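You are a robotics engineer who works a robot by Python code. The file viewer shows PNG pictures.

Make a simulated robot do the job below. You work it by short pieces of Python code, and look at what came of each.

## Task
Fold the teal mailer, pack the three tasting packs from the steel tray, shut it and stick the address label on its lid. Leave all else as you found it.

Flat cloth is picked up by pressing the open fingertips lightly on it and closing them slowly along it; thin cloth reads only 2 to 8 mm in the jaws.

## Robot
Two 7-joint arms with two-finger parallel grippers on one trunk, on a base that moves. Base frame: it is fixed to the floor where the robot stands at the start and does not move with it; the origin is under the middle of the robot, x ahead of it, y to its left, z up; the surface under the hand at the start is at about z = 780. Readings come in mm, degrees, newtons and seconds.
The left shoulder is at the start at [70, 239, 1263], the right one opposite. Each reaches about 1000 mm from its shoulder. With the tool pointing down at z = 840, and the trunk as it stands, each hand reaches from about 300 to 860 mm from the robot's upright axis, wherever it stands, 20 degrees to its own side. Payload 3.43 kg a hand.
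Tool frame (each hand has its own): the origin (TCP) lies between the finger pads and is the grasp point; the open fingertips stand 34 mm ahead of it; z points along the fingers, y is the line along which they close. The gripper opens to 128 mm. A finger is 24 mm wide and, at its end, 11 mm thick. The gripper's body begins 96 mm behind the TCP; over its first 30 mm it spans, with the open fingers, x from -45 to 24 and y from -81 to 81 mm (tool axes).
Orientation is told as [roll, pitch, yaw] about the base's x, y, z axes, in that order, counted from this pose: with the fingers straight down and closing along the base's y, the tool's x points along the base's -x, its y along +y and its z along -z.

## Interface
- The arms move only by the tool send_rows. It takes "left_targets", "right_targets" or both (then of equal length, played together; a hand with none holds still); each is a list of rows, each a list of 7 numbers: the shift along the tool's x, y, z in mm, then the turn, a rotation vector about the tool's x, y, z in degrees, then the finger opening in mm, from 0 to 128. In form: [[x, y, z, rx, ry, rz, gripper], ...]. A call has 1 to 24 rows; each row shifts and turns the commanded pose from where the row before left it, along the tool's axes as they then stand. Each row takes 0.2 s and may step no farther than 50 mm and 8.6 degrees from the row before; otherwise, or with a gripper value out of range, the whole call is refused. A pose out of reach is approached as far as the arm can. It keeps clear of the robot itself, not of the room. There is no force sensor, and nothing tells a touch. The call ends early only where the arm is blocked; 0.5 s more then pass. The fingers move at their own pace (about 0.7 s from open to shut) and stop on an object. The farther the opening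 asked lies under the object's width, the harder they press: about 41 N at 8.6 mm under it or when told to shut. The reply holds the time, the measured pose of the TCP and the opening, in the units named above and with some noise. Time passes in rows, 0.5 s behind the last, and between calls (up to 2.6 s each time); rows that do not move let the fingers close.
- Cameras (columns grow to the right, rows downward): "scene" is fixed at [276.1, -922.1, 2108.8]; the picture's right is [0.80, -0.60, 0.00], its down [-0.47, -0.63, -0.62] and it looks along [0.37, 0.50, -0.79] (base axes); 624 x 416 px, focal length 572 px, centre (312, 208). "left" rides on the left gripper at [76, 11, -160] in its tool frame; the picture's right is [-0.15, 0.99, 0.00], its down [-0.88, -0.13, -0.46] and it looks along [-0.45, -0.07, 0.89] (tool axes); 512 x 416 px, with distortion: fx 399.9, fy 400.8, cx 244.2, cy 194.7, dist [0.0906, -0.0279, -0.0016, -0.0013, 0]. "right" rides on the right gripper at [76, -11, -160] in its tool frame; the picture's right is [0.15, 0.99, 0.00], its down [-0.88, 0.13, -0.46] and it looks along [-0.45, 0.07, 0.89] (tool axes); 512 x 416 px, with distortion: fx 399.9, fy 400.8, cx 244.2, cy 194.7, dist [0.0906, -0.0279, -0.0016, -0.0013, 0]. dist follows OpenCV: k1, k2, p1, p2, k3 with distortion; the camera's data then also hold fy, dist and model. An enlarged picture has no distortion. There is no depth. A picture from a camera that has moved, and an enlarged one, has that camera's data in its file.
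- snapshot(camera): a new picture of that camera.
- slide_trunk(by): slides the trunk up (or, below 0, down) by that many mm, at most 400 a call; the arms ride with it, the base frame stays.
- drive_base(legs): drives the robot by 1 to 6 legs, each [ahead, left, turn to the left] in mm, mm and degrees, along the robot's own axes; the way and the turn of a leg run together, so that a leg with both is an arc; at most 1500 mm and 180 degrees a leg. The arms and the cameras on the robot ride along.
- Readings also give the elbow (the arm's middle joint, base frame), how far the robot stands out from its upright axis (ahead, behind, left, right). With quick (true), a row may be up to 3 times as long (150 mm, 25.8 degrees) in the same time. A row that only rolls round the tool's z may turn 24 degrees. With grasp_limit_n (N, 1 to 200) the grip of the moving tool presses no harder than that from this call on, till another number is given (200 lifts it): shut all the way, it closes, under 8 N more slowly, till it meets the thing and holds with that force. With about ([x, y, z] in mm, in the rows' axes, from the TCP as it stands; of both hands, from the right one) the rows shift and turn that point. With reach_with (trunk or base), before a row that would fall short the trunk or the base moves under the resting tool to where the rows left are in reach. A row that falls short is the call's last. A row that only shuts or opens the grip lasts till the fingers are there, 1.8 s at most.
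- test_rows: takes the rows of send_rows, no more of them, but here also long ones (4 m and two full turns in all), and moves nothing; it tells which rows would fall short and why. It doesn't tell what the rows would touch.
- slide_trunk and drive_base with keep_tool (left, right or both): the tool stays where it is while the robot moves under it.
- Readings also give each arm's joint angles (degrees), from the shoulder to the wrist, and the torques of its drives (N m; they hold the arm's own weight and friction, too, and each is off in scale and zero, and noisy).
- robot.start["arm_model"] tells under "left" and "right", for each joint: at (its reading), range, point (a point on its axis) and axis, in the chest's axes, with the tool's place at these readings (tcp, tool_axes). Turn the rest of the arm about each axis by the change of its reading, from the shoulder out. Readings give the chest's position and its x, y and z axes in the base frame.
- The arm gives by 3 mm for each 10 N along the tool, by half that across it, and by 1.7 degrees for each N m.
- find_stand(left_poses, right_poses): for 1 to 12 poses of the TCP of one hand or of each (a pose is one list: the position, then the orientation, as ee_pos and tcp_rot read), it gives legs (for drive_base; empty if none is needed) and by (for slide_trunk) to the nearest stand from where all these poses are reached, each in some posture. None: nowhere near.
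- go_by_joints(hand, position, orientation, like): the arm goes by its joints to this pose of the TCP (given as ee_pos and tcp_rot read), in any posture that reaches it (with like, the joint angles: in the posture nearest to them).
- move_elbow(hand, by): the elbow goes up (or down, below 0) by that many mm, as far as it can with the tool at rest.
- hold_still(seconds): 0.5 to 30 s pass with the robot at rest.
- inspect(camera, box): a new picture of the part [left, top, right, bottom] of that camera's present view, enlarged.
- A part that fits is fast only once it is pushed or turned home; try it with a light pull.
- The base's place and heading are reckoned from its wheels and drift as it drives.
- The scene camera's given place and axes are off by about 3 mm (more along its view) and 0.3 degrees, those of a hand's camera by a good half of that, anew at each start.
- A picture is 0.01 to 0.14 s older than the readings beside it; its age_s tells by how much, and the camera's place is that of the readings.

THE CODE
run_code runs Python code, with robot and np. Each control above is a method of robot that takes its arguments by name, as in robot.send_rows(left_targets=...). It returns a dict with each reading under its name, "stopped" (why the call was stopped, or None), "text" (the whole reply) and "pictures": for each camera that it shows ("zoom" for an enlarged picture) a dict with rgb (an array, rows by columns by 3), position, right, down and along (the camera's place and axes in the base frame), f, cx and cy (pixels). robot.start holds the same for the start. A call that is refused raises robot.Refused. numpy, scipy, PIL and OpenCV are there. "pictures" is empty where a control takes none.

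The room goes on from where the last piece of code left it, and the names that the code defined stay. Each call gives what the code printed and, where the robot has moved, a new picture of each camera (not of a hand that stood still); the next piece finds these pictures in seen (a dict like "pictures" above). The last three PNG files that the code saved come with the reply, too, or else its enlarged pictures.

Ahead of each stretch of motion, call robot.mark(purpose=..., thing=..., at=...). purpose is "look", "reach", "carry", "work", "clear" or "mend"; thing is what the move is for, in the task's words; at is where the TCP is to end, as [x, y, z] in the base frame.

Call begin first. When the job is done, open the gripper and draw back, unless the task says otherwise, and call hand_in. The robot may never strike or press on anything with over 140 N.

Request:
begin()

```text
The code runs in /workdir/runs/start0.
time_s: 0.0
left_ee_pos: [532.3, 768.9, 963.1]
left_tcp_rot: [-0.1, 0.1, 0.0]
left_grip_width: 128.0
left_joint angles: [45.2, 64.8, -21.2, 58.0, 60.5, -101.9, -20.9]
left_joint torques: [15.76, 19.07, 7.59, 3.68, -0.12, -0.7, -0.01]
left_elbow: [225.5, 622.4, 1147.4]
right_ee_pos: [485.8, -190.4, 1055.2]
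right_tcp_rot: [-0.1, 0.2, 0.0]
right_grip_width: 128.0
right_joint angles: [107.7, 43.4, -107.0, 125.7, 97.7, -78.8, 79.6]
right_joint torques: [22.16, -3.98, 8.64, -1.81, -0.04, -0.13, 0.0]
right_elbow: [390.2, -511.7, 1355.2]
trunk travel left (down, up): [-743.0, 197.0]
robot x, y, heading: [-1.9, 2.1, 0.1]
stands out: [583.0, 299.0, 850.0, 587.0]
chest position: [4.9, 0.8, 1263.0]
chest axes: [[1.0, 0.0, -0.0035], [0.0, 1.0, -0.0014], [0.0035, 0.0014, 1.0]]
at 0 s; pictures: scene, right, left
```

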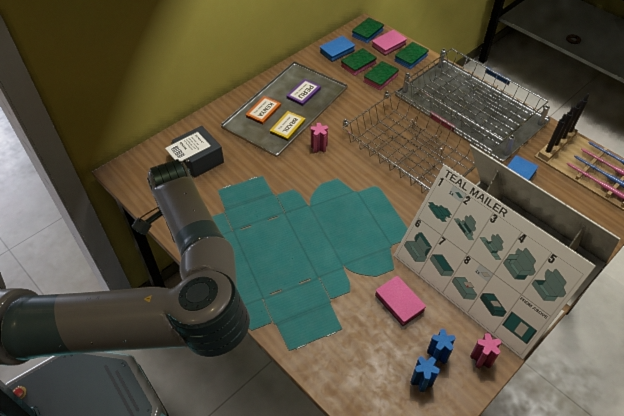

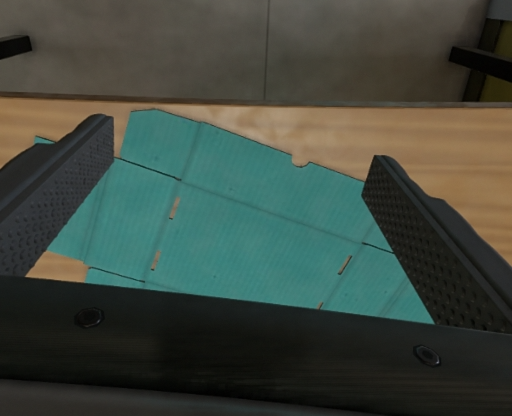

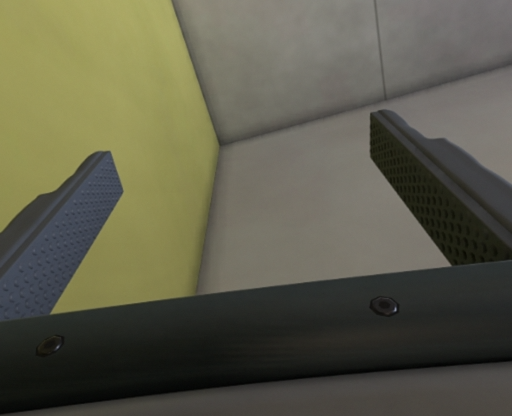

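```python
import numpy as np, cv2
from PIL import Image
print(robot.start.keys())
print(robot.start['arm_model'])
for k,p in robot.start['pictures'].items():
    print(k,{a:b for a,b in p.items() if a!='rgb'})
r=robot.inspect(camera='scene',box=[390,150,600,365])
print(r['text'])
r=robot.inspect(camera='scene',box=[420,160,520,260])
r=robot.inspect(camera='scene',box=[480,215,590,325])
```

```text
dict_keys(['stopped', 'text', 'time_s', 'left_ee_pos', 'left_tcp_rot', 'left_grip_width', 'left_joint angles', 'left_joint torques', 'left_elbow', 'right_ee_pos', 'right_tcp_rot', 'right_grip_width', 'right_joint angles', 'right_joint torques', 'right_elbow', 'trunk travel left (down, up)', 'robot x, y, heading', 'stands out', 'chest position', 'chest axes', 'pictures', 'arm_model'])
{'left': {'at': [45.21, 64.84, -21.17, 58.04, 60.49, -101.87, -20.86], 'range': [[-66.0, 170.0], [-23.0, 147.0], [-147.0, 147.0], [2.0, 144.0], [-164.0, 164.0], [-115.0, 115.0], [-172.0, 172.0]], 'point': [[65.5, 161.5, 0.8], [65.5, 237.7, 0.9], [104.4, 354.1, -37.3], [224.2, 620.6, -112.2], [315.6, 685.9, -105.2], [524.6, 765.7, -56.8], [524.9, 765.8, -111.8]], 'axis': [[0.0, -1.0, -0.0014], [0.702, -0.001, 0.7122], [-0.3028, -0.9056, 0.2972], [0.3476, -0.3953, -0.8503], [-0.9132, -0.3486, -0.2113], [0.3565, -0.9343, 0.0007], [-0.0057, -0.0014, 1.0]], 'slides': [False, False, False, False, False, False, False], 'tcp': [525.9, 766.0, -292.8], 'tool_axes': [[-1.0, -0.0004, -0.0057], [-0.0004, 1.0, 0.0014], [0.0057, 0.0014, -1.0]]}, 'right': {'at': [107.7, 43.44, -107.04, 125.66, 97.65, -78.81, 79.58], 'range': [[-66.0, 170.0], [-23.0, 147.0], [-147.0, 147.0], [2.0, 144.0], [-164.0, 164.0], [-115.0, 115.0], [-172.0, 172.0]], 'point': [[65.5, -165.0, 0.4], [65.5, -241.2, 0.3], [154.3, -329.6, 28.8],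 [384.9, -513.2, 93.0], [436.1, -414.3, 76.8], [477.0, -193.4, 33.1], [477.3, -193.3, -21.9]], 'axis': [[0.0, -1.0, -0.0014], [0.3074, 0.0013, -0.9516], [0.6909, -0.6879, 0.2222], [-0.1021, 0.2115, 0.972], [0.1787, 0.9651, -0.1912], [0.9835, -0.181, 0.0056], [0.0061, 0.0018, -1.0]], 'slides': [False, False, False, False, False, False, False], 'tcp': [478.4, -193.0, -202.9], 'tool_axes': [[-1.0, 0.0002, -0.0061], [0.0002, 1.0, 0.0018], [0.0061, 0.0018, -1.0]]}}
scene {'position': array([ 276.1, -922.1, 2108.8]), 'right': array([ 0.8023, -0.5969,  0.    ]), 'down': array([-0.4688, -0.6301, -0.6191]), 'along': array([ 0.3695,  0.4967, -0.7853]), 'f': 571.5, 'cx': 312.0, 'cy': 208.0, 'age_s': 0.052}
right {'position': array([ 409.8, -202.4, 1216.6]), 'right': array([-0.1466,  0.9891, -0.0022]), 'down': array([0.8805, 0.1315, 0.4554]), 'along': array([ 0.4507,  0.0649, -0.8903]), 'f': 399.9, 'cx': 244.2, 'cy': 194.7, 'fy': 400.8, 'dist': array([ 0.0906, -0.0279, -0.0016, -0.0013,  0.    ]), 'model': 'radial', 'age_s': 0.033}
left {'position': array([ 458. ,  780.4, 1123.3]), 'right': array([ 1.444e-01,  9.895e-01, -5.000e-04]), 'down': array([ 0.8816, -0.1285,  0.454 ]), 'along': array([ 0.4493, -0.066 , -0.891 ]), 'f': 399.9, 'cx': 244.2, 'cy': 194.7, 'fy': 400.8, 'dist': array([ 0.0906, -0.0279, -0.0016, -0.0013,  0.    ]), 'model': 'radial', 'age_s': 0.042}
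1.93 times; it has an f, cx and cy of its own
at 0 s; pictures: 002_zoom.png, 003_zoom.png, 004_zoom.png
```

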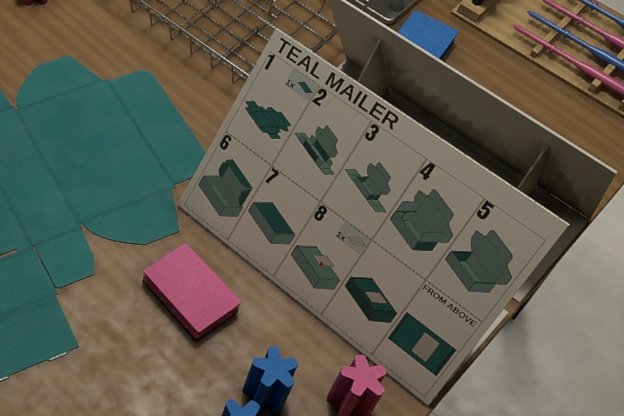

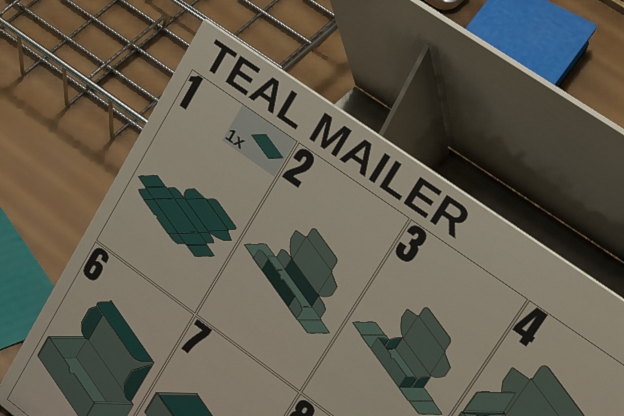

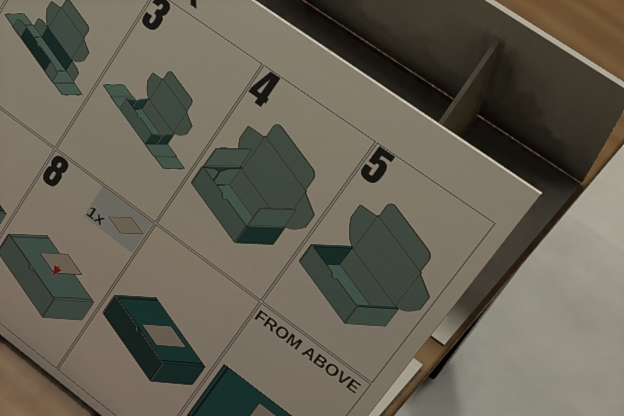

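```python
import os
def ray(p,u,v):
    if 'dist' in p and p.get('dist') is not None and np.any(p['dist']):
        K=np.array([[p['f'],0,p['cx']],[0,p.get('fy',p['f']),p['cy']],[0,0,1]])
        xy=cv2.undistortPoints(np.array([[[u,v]]],float),K,np.array(p['dist']))[0,0]
    else:
        xy=[(u-p['cx'])/p['f'],(v-p['cy'])/p.get('fy',p['f'])]
    d=xy[0]*np.array(p['right'])+xy[1]*np.array(p['down'])+np.array(p['along'])
    return np.array(p['position']),d/np.linalg.norm(d)
def onz(p,u,v,z):
    o,d=ray(p,u,v); return o+d*(z-o[2])/d[2]
def proj(p,P):
    P=np.asarray(P,float); sh=P.shape[:-1]; P=P.reshape(-1,3)-np.array(p['position'])
    x=P@np.array(p['right']);y=P@np.array(p['down']);z=P@np.array(p['along'])
    x=x/z;y=y/z
    if 'dist' in p and p.get('dist') is not None and np.any(p['dist']):
        k1,k2,p1,p2,k3=p['dist'];r2=x*x+y*y
        f=1+k1*r2+k2*r2**2+k3*r2**3
        x,y=x*f+2*p1*x*y+p2*(r2+2*x*x),y*f+p1*(r2+2*y*y)+2*p2*x*y
    u=x*p['f']+p['cx'];v=y*p.get('fy',p['f'])+p['cy']
    u[z<=0]=-1e5
    return np.stack([u,v],-1).reshape(*sh,2)
def zoom(cam,box):
    return robot.inspect(camera=cam,box=[float(b) for b in box])['pictures']['zoom']
def mosaic(cam,box,tw=104,th=69):
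    tiles=[]
    x=box[0]
    while x<box[2]:
        y=box[1]
        while y<box[3]:
            W,H=(624,416) if cam=='scene' else (512,416)
            xx=min(x,W-tw);yy=min(y,H-th)
            tiles.append(zoom(cam,[xx,yy,xx+tw,yy+th]))
            y+=th-6
        x+=tw-6
    return tiles
def warp(tiles,P):
    out=np.zeros(P.shape[:2]+(3,),np.uint8)
    for t in tiles:
        uv=proj(t,P).astype(np.float32)
        h,w=t['rgb'].shape[:2]
        m=(uv[...,0]>1)&(uv[...,0]<w-2)&(uv[...,1]>1)&(uv[...,1]<h-2)
        im=cv2.remap(np.ascontiguousarray(t['rgb']),uv[...,0],uv[...,1],cv2.INTER_LINEAR)
        out[m]=im[m]
    return out
S0=robot.start['pictures']['scene']
card=mosaic('scene',[392,160,596,362])
print(len(card),card[0]['rgb'].shape,{a:b for a,b in card[0].items() if a!='rgb'})
# homography in scene px
src=np.float32([[446,163],[590,264],[527,358],[394,256]])
W,H=1500,1000
Hm=cv2.getPerspectiveTransform(np.float32([[0,0],[W,0],[W,H],[0,H]]),src)
gx,gy=np.meshgrid(np.arange(W),np.arange(H))
q=np.stack([gx,gy,np.ones_like(gx)],-1)@Hm.T
q=q[...,:2]/q[...,2:]
P=S0['position']+1000*(((q[...,0]-312)/S0['f'])[...,None]*S0['right']+((q[...,1]-208)/S0['f'])[...,None]*S0['down']+S0['along'])
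im=warp(card,P)
im=np.clip(im.astype(float)*1.6,0,255).astype(np.uint8)
Image.fromarray(im).save('card.png')
```

```text
12 (416, 624, 3) {'position': array([ 276.1, -922.1, 2108.8]), 'right': array([ 0.8023, -0.5969,  0.    ]), 'down': array([-0.4688, -0.6301, -0.6191]), 'along': array([ 0.3695,  0.4967, -0.7853]), 'f': 3428.9, 'cx': -480.0, 'cy': 289.0, 'age_s': 0.052}
at 0 s; pictures: card.png
```

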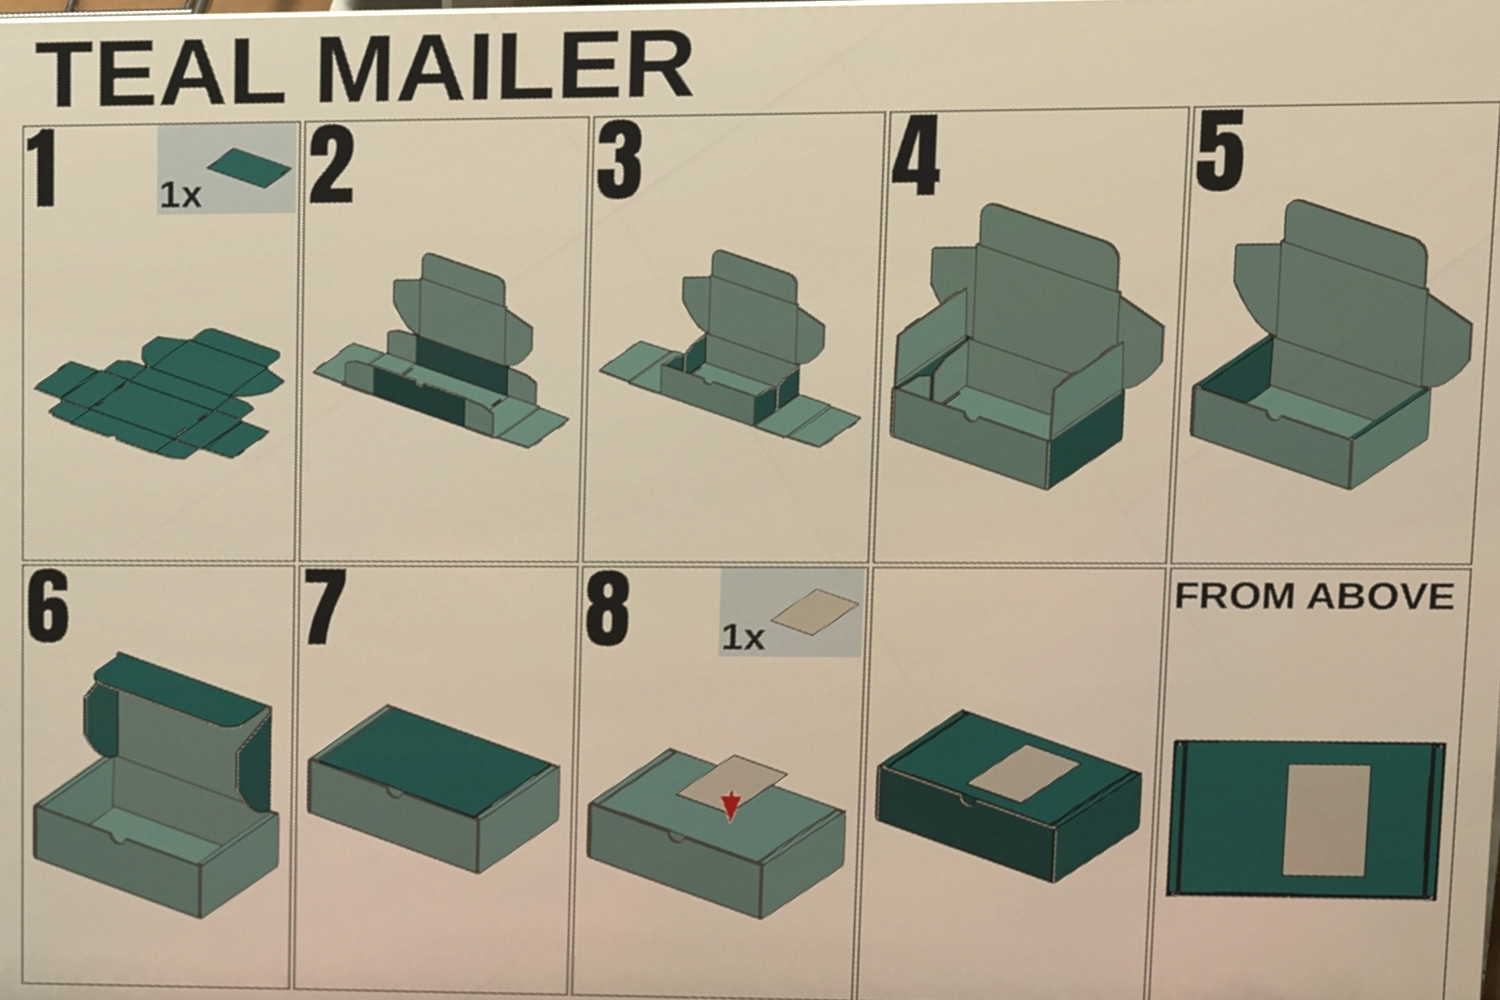

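```python
tiles0=mosaic('scene',[90,40,450,380])
def ortho(tiles,x0,x1,y0,y1,z,s=2,grid=50,gain=1.3,name=None):
    # image up = +x, image right = -y
    xs=np.arange(x1,x0,-1/s);ys=np.arange(y1,y0,-1/s)
    Y,X=np.meshgrid(ys,xs)
    P=np.stack([X,Y,np.full_like(X,z)],-1)
    im=warp(tiles,P)
    im=np.clip(im.astype(float)*gain,0,255).astype(np.uint8)
    if grid:
        for x in np.arange(np.ceil(x0/grid)*grid,x1,grid):
            r=int(round((x1-x)*s)); cv2.line(im,(0,r),(12,r),(255,255,0),1); cv2.putText(im,str(int(x)),(14,r+4),0,0.4,(255,255,0),1)
            for y in np.arange(np.ceil(y0/grid)*grid,y1,grid):
                c=int(round((y1-y)*s)); cv2.drawMarker(im,(c,r),(255,255,0),cv2.MARKER_CROSS,5,1)
        for y in np.arange(np.ceil(y0/grid)*grid,y1,grid):
            c=int(round((y1-y)*s)); cv2.line(im,(c,0),(c,12),(255,255,0),1); cv2.putText(im,str(int(y)),(c-14,24),0,0.4,(255,255,0),1)
    if name: Image.fromarray(im).save(name)
    return im
im=ortho(tiles0,350,1250,-650,550,780,s=1.2,name='top.png')
im=ortho(tiles0,400,950,-480,150,780,s=2.2,name='top2.png')
```

```text
at 0 s; pictures: top.png, top2.png
```

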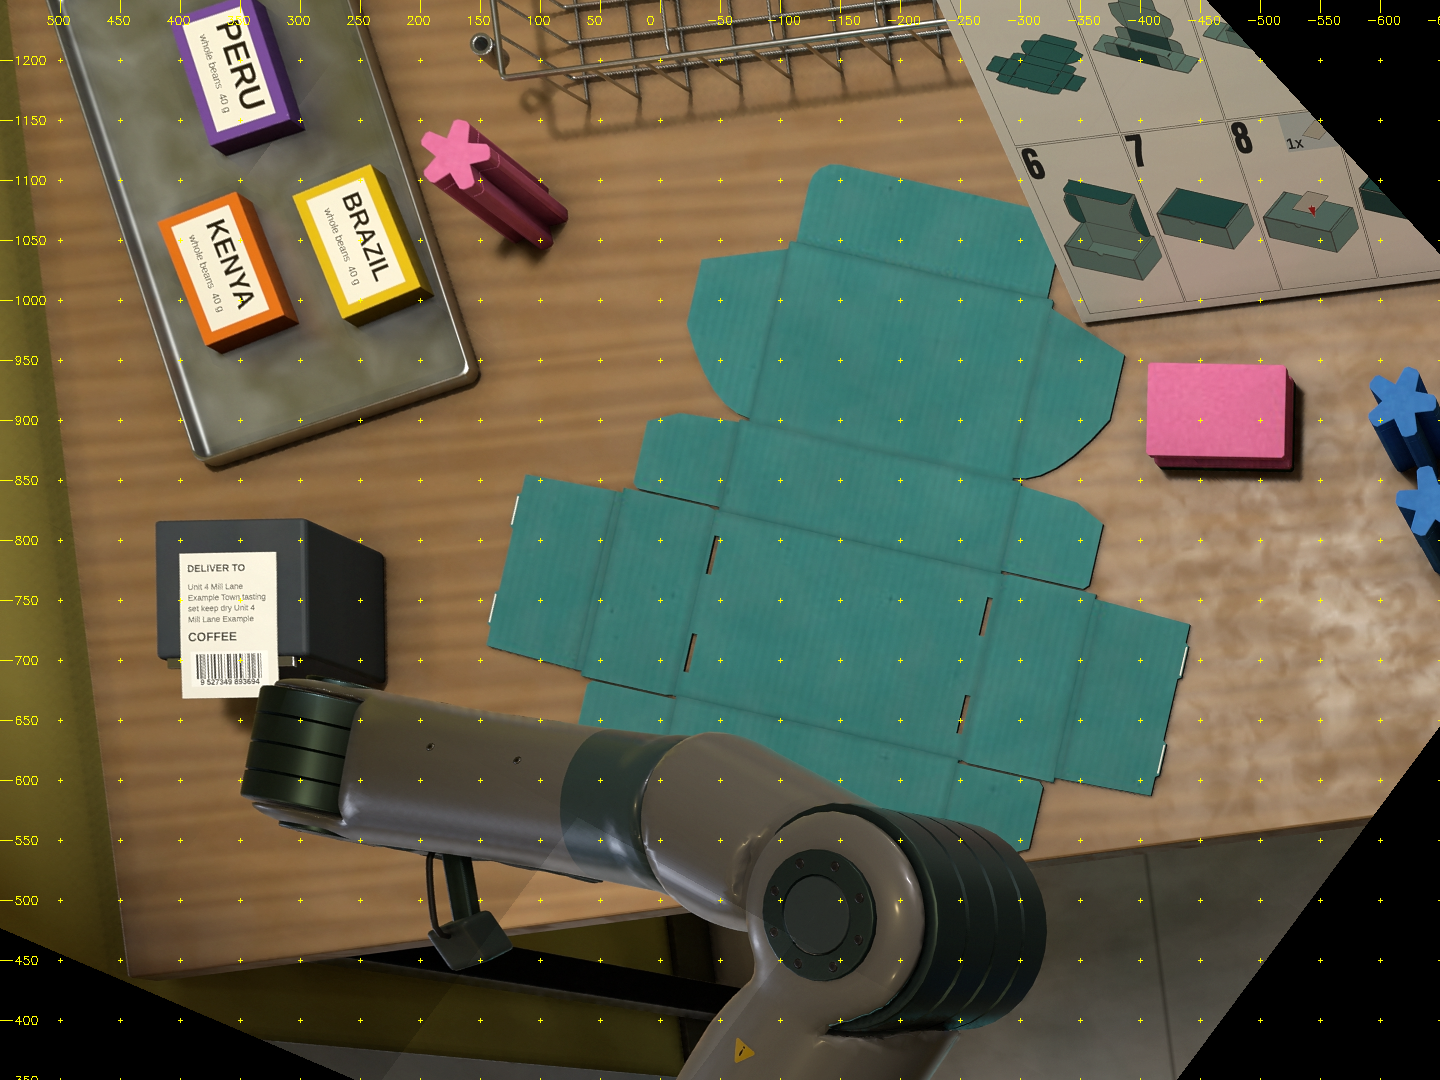

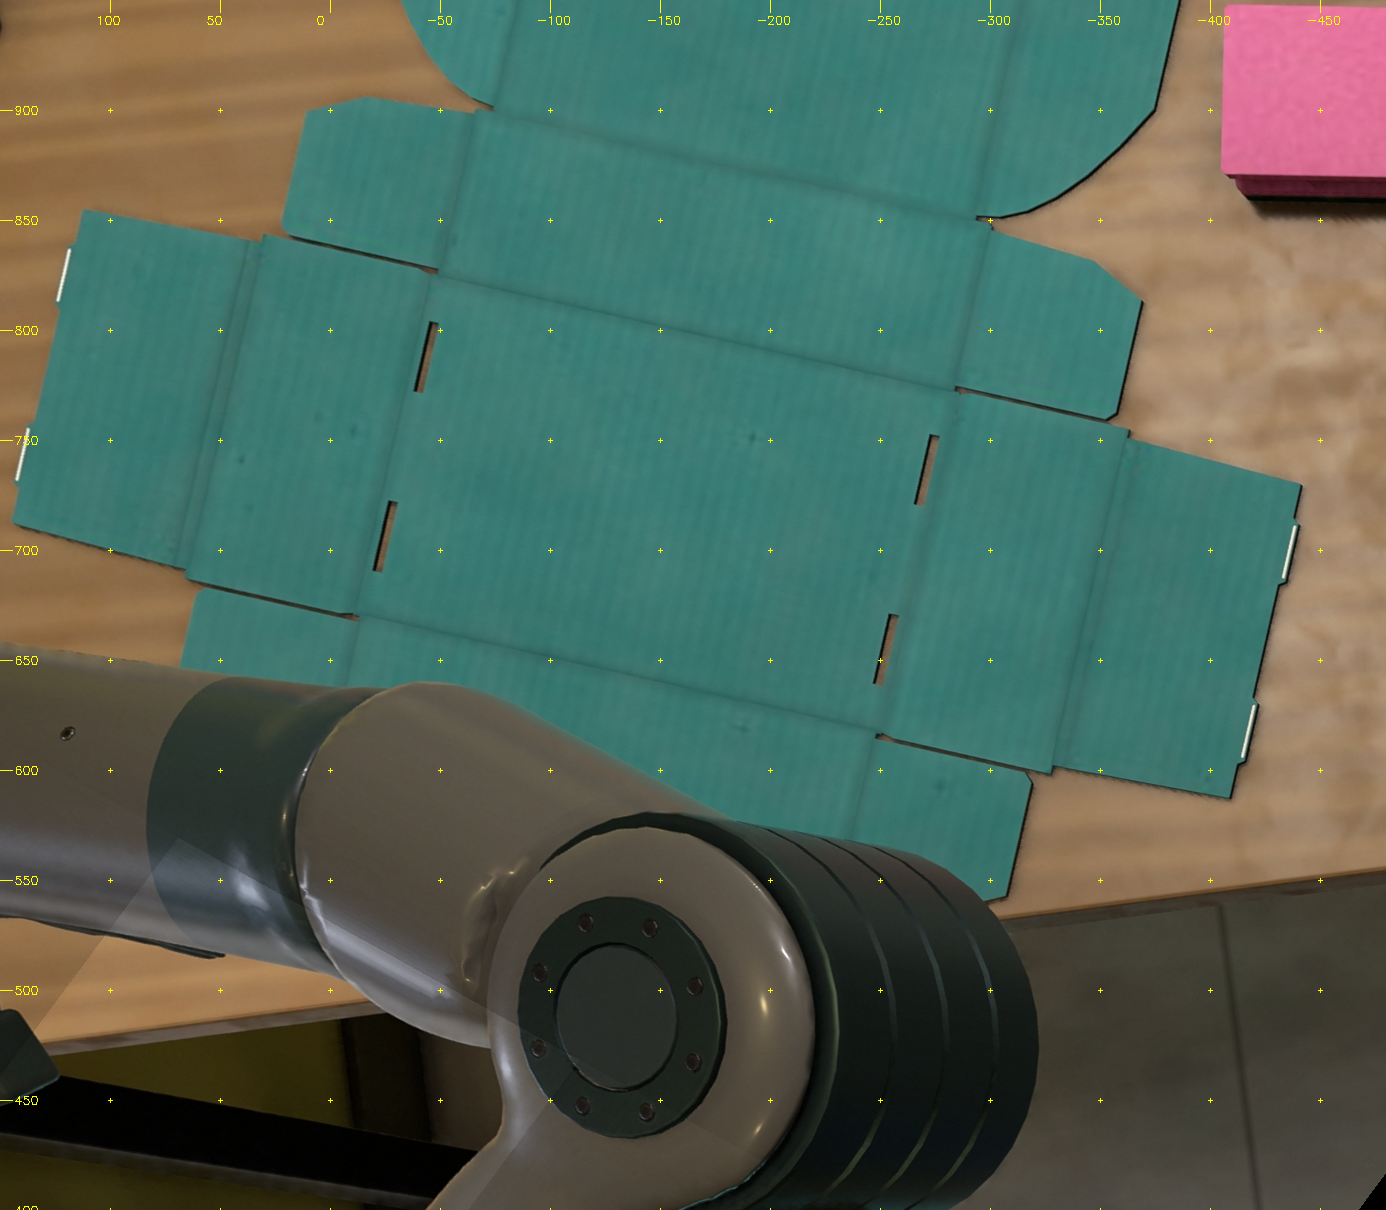

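```python
tr0=mosaic('right',[0,80,512,335],tw=128,th=104)
print(tr0[0]['rgb'].shape)
im=ortho(tr0,400,950,-480,150,780,s=2.2,name='top_r.png')
z=zoom('scene',[160,115,240,185]);Image.fromarray(z['rgb']).save('lab.png')
z=zoom('scene',[215,55,350,160]);Image.fromarray(z['rgb']).save('tray.png')
```

```text
(416, 512, 3)
at 0 s; pictures: top_r.png, lab.png, tray.png
```

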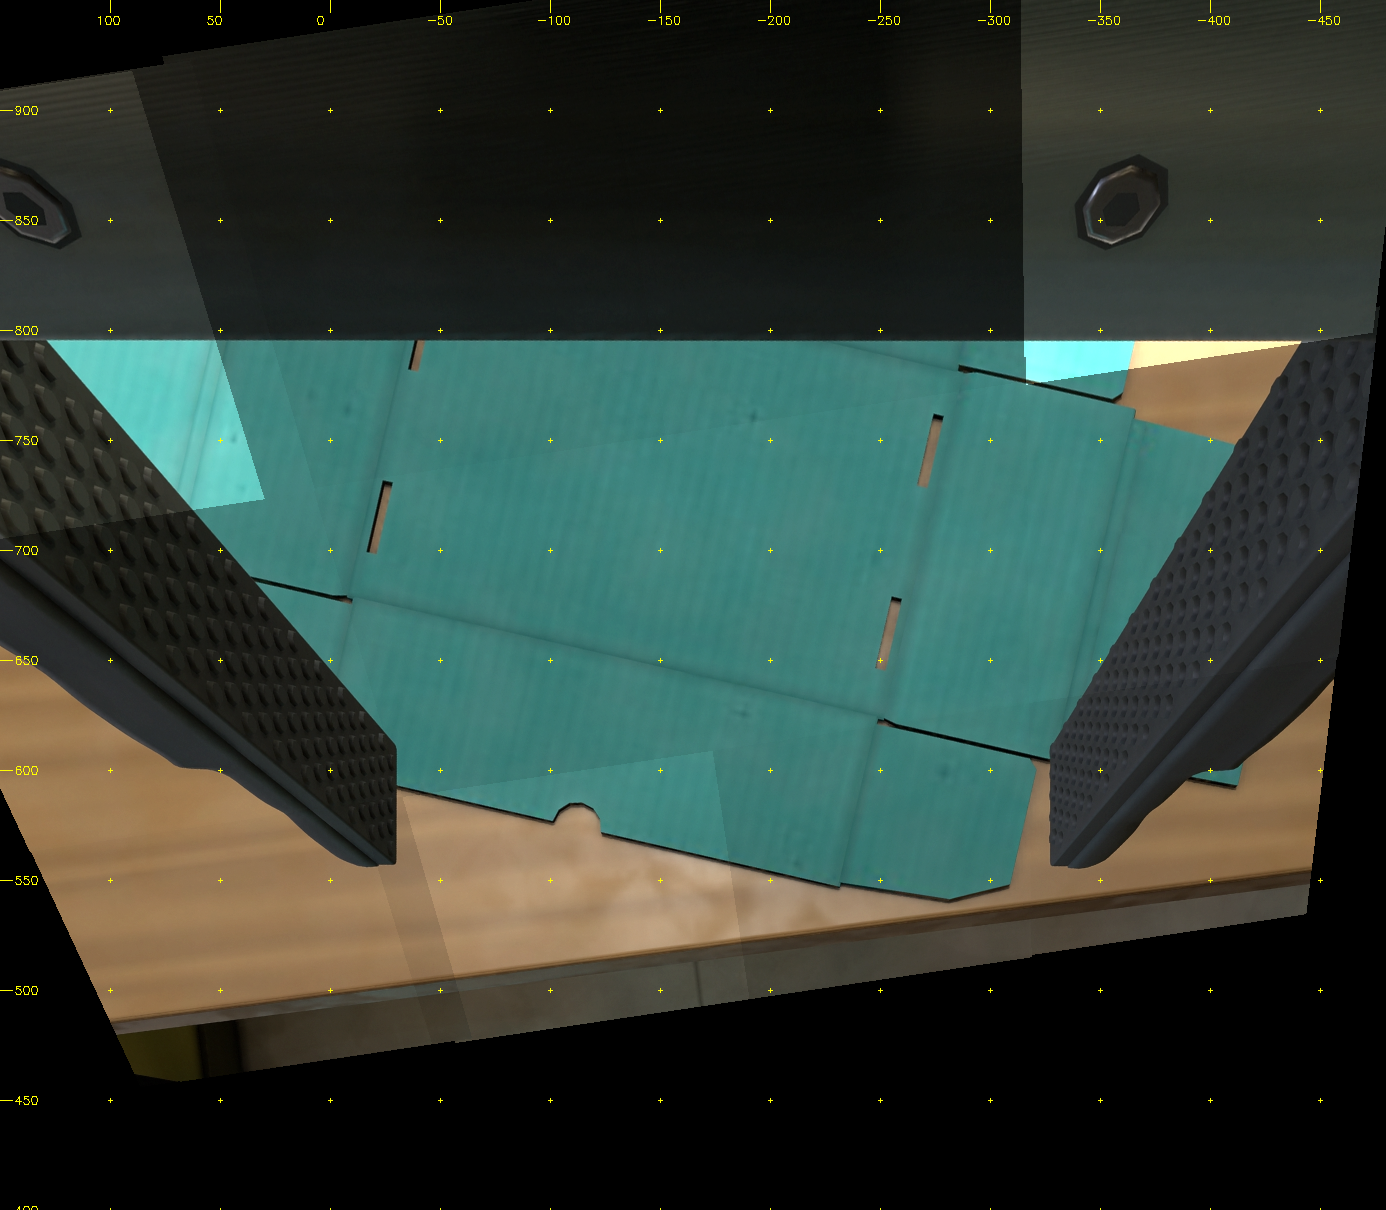

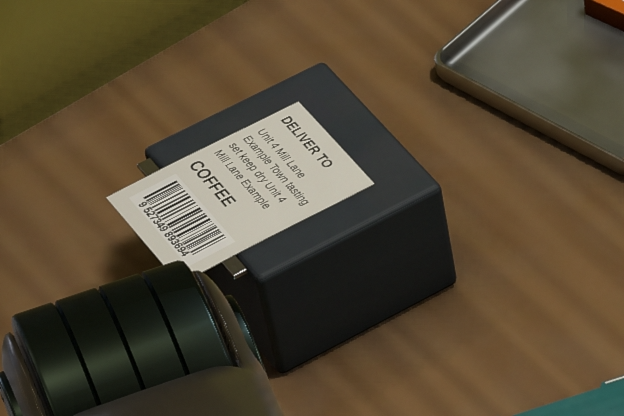

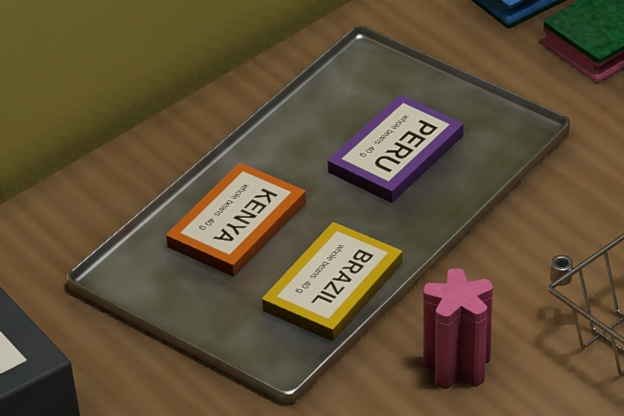

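```python
def Rz(a):
    a=np.radians(a);return np.array([[np.cos(a),-np.sin(a),0],[np.sin(a),np.cos(a),0],[0,0,1]])
def orthoF(tiles,O,yaw,a0,a1,b0,b1,z,s=2,grid=20,gain=1.3,name=None):
    xs=np.arange(a1,a0,-1/s);ys=np.arange(b1,b0,-1/s)
    Y,X=np.meshgrid(ys,xs)
    P=np.stack([X,Y,np.full_like(X,z)],-1)@Rz(yaw).T+np.array([O[0],O[1],0])
    im=warp(tiles,P)
    im=np.clip(im.astype(float)*gain,0,255).astype(np.uint8)
    if grid:
        for x in np.arange(np.ceil(a0/grid)*grid,a1,grid):
            r=int(round((a1-x)*s)); cv2.line(im,(0,r),(8,r),(255,255,0),1); cv2.putText(im,str(int(x)),(10,r+4),0,0.38,(255,255,0),1)
            for y in np.arange(np.ceil(b0/grid)*grid,b1,grid):
                c=int(round((b1-y)*s)); cv2.drawMarker(im,(c,r),(255,255,0),cv2.MARKER_CROSS,3,1)
        for y in np.arange(np.ceil(b0/grid)*grid,b1,grid):
            c=int(round((b1-y)*s)); cv2.line(im,(c,0),(c,8),(255,255,0),1); cv2.putText(im,str(int(y)),(c-14,20),0,0.38,(255,255,0),1)
    if name: Image.fromarray(im).save(name)
    return im
_=orthoF(tiles0,(721,-149),-12.4,-170,400,-300,300,783,s=2.5,name='b_s.png')
_=orthoF(tr0,(727,-149),-12.4,-180,100,-260,200,783,s=3.2,name='b_r.png')
z1=zoom('right',[270,135,334,187]);z2=zoom('right',[75,100,160,169]);z3=zoom('right',[345,140,430,209]);z4=zoom('right',[140,180,225,249])
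Image.fromarray(np.vstack([np.hstack([z1['rgb'],z4['rgb']]),np.hstack([z2['rgb'],z3['rgb']])])).save('z.png')
```

```text
at 0 s; pictures: b_s.png, b_r.png, z.png
```

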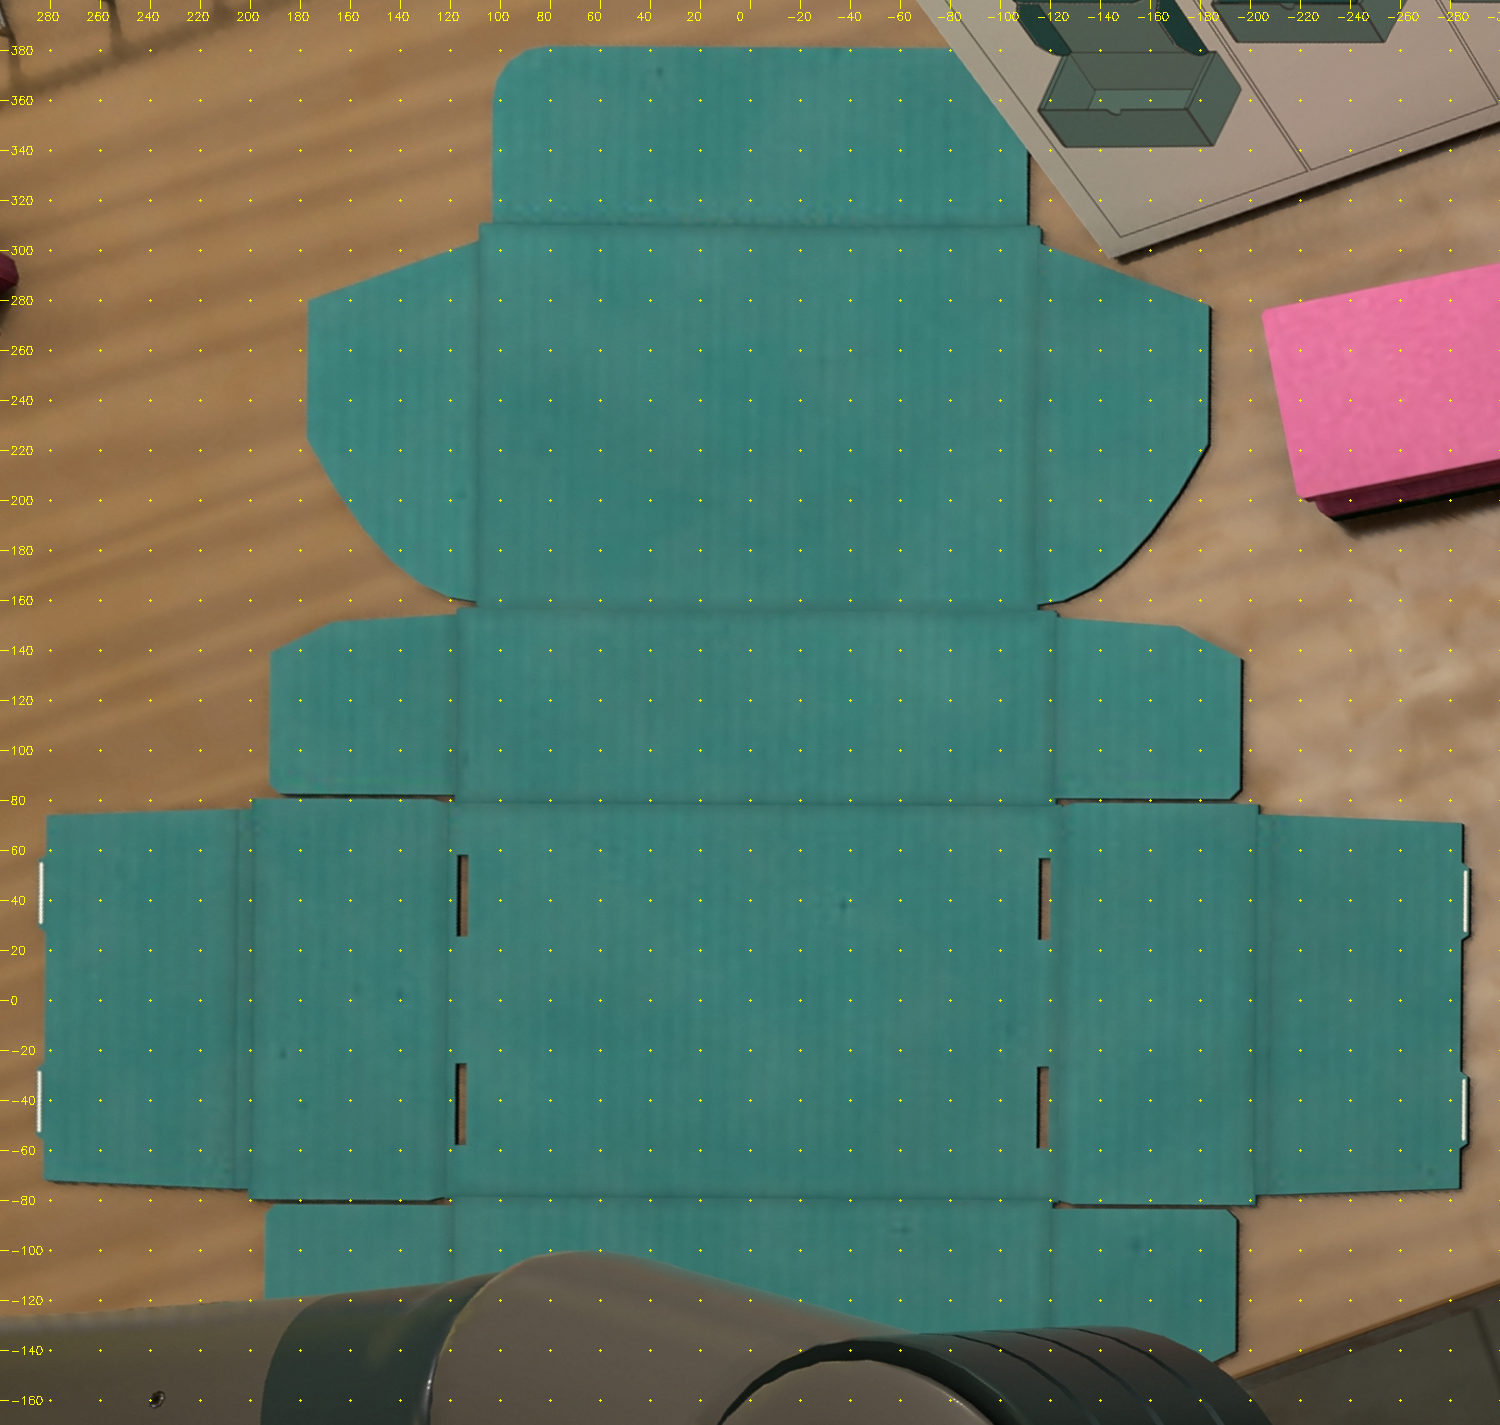

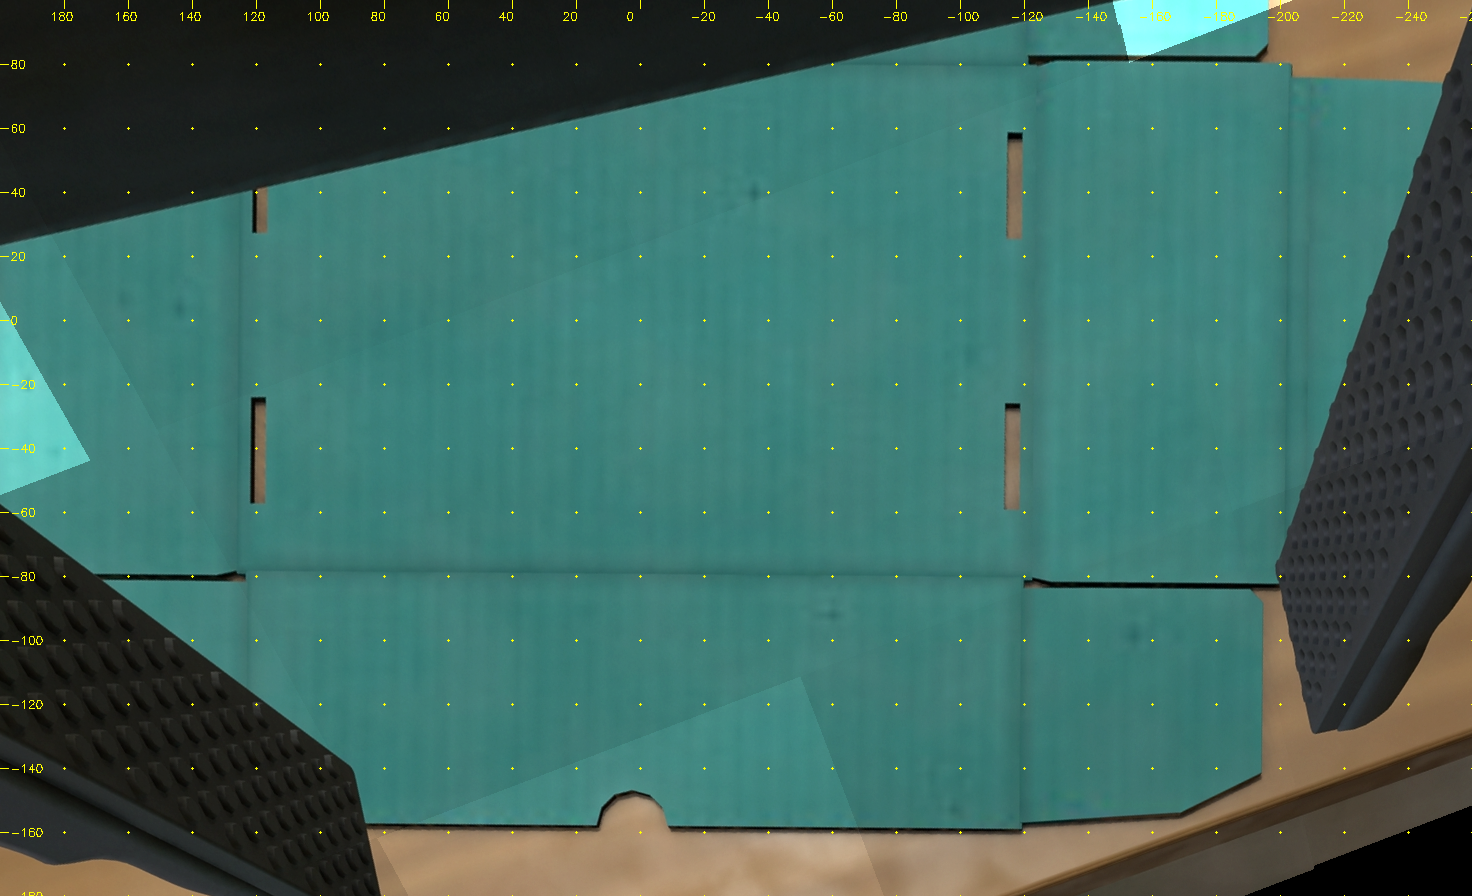

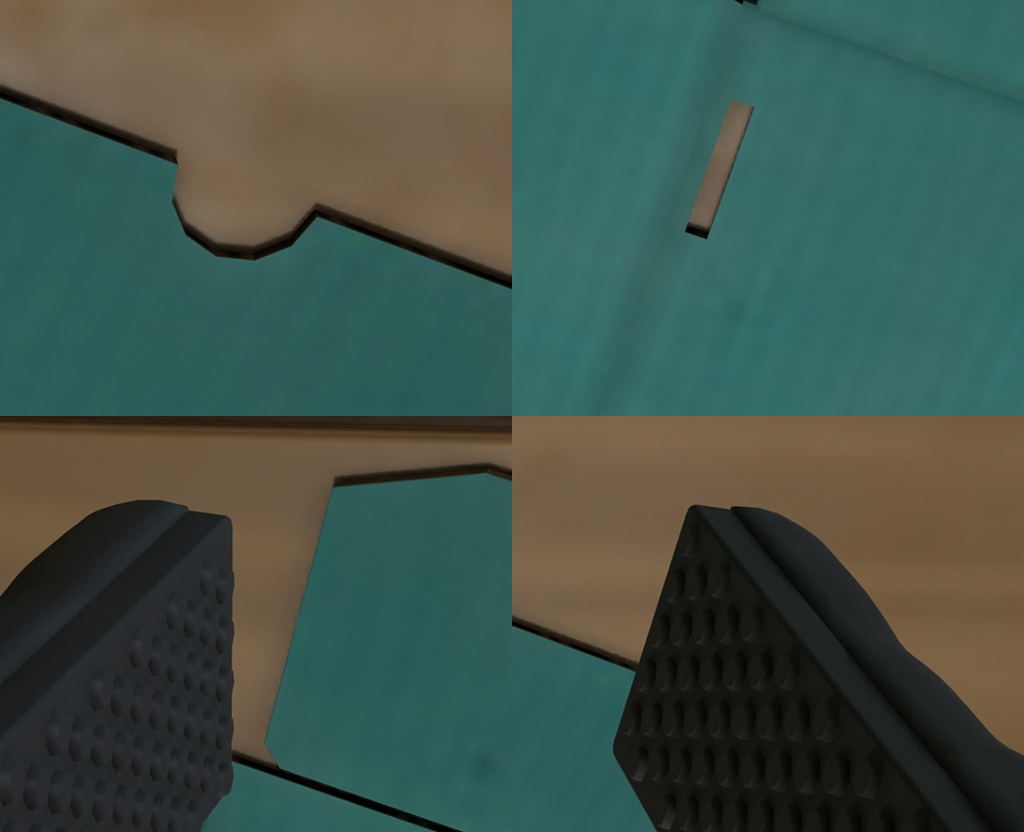

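```python
z1=zoom('scene',[0,260,234,416]);z2=zoom('scene',[60,140,270,280])
z3=zoom('right',[0,0,256,208]);z4=zoom('right',[256,0,512,208])
def br(i,g=2.0): return np.clip(255*(i/255.)**(1/g),0,255).astype(np.uint8)
Image.fromarray(br(np.hstack([z1['rgb'],z2['rgb']]),1.6)).save('a.png')
Image.fromarray(br(np.hstack([z3['rgb'],z4['rgb']]),1.6)).save('b.png')
z=zoom('scene',[120,150,240,250]);Image.fromarray(br(z['rgb'],1.8)).save('c.png')
for uv in [(92,172),(365,13),(330,415),(480,415),(622,255)]: print(uv,onz(S0,*uv,780).round())
print(robot.find_stand(left_poses=[[900,330,830,0,0,0],[1170,290,810,0,0,0]]))
```

```text
(92, 172) [437. 442. 780.]
(365, 13) [1674.  597.  780.]
(330, 415) [ 572. -593.  780.]
(480, 415) [ 849. -800.  780.]
(622, 255) [1494. -730.  780.]
{'stopped': None, 'text': 'legs: [[525.0, 0.0, 0.0]]\nby: 0.0', 'legs': [[525.0, 0.0, 0.0]], 'by': 0.0, 'pictures': {}}
at 0 s; pictures: scene, a.png, b.png, c.png
```

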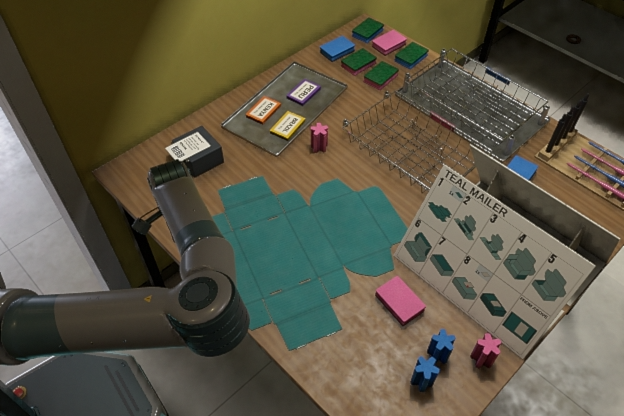

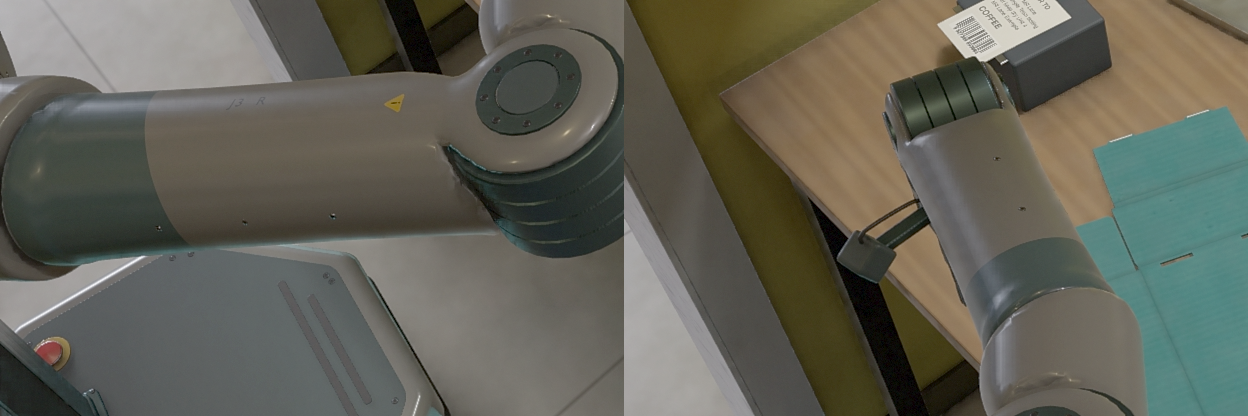

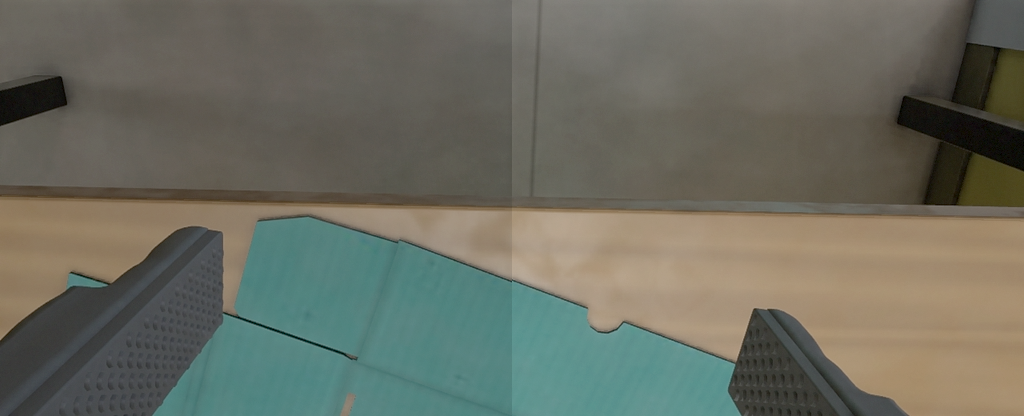

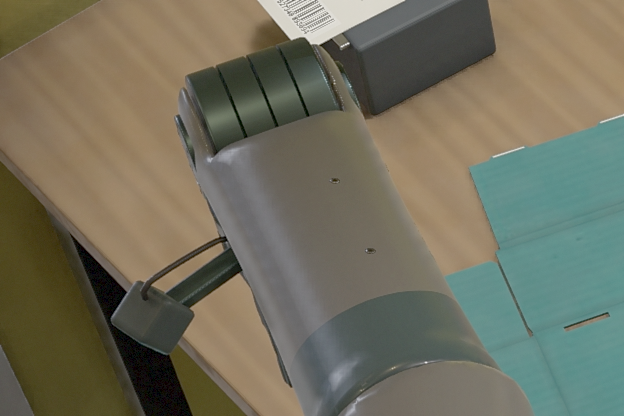

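```python
R0=robot.start['pictures']['right'];L0=robot.start['pictures']['left']
z1=zoom('scene',[0,0,312,416*0+208]);z2=zoom('scene',[0,150,234,306])
Image.fromarray(br(np.hstack([z1['rgb'],z2['rgb']]),1.6)).save('a.png')
Image.fromarray(cv2.resize(br(L0['rgb'],1.3),None,fx=2,fy=2)).save('b.png')
Image.fromarray(cv2.resize(br(S0['rgb'],1.5),None,fx=2,fy=2,interpolation=cv2.INTER_CUBIC)).save('c.png')
for uv in [(450,50),(450,62),(32,40),(482,22),(463,100),(487,0),(511,25)]: print('R',uv,onz(R0,*uv,0).round())
for uv in [(220,145),(172,0),(197,290),(510,65)]: print('L',uv,onz(L0,*uv,0).round())
```

```text
R (450, 50) [490. 392.   0.]
R (450, 62) [520. 405.   0.]
R (32, 40) [ 637. -767.    0.]
R (482, 22) [412. 448.   0.]
R (463, 100) [618. 484.   0.]
R (487, 0) [361. 438.   0.]
R (511, 25) [410. 527.   0.]
L (220, 145) [851. 650.   0.]
L (172, 0) [464. 598.   0.]
L (197, 290) [1377.  476.    0.]
L (510, 65) [ 749. 1442.    0.]
at 0 s; pictures: a.png, b.png, c.png
```

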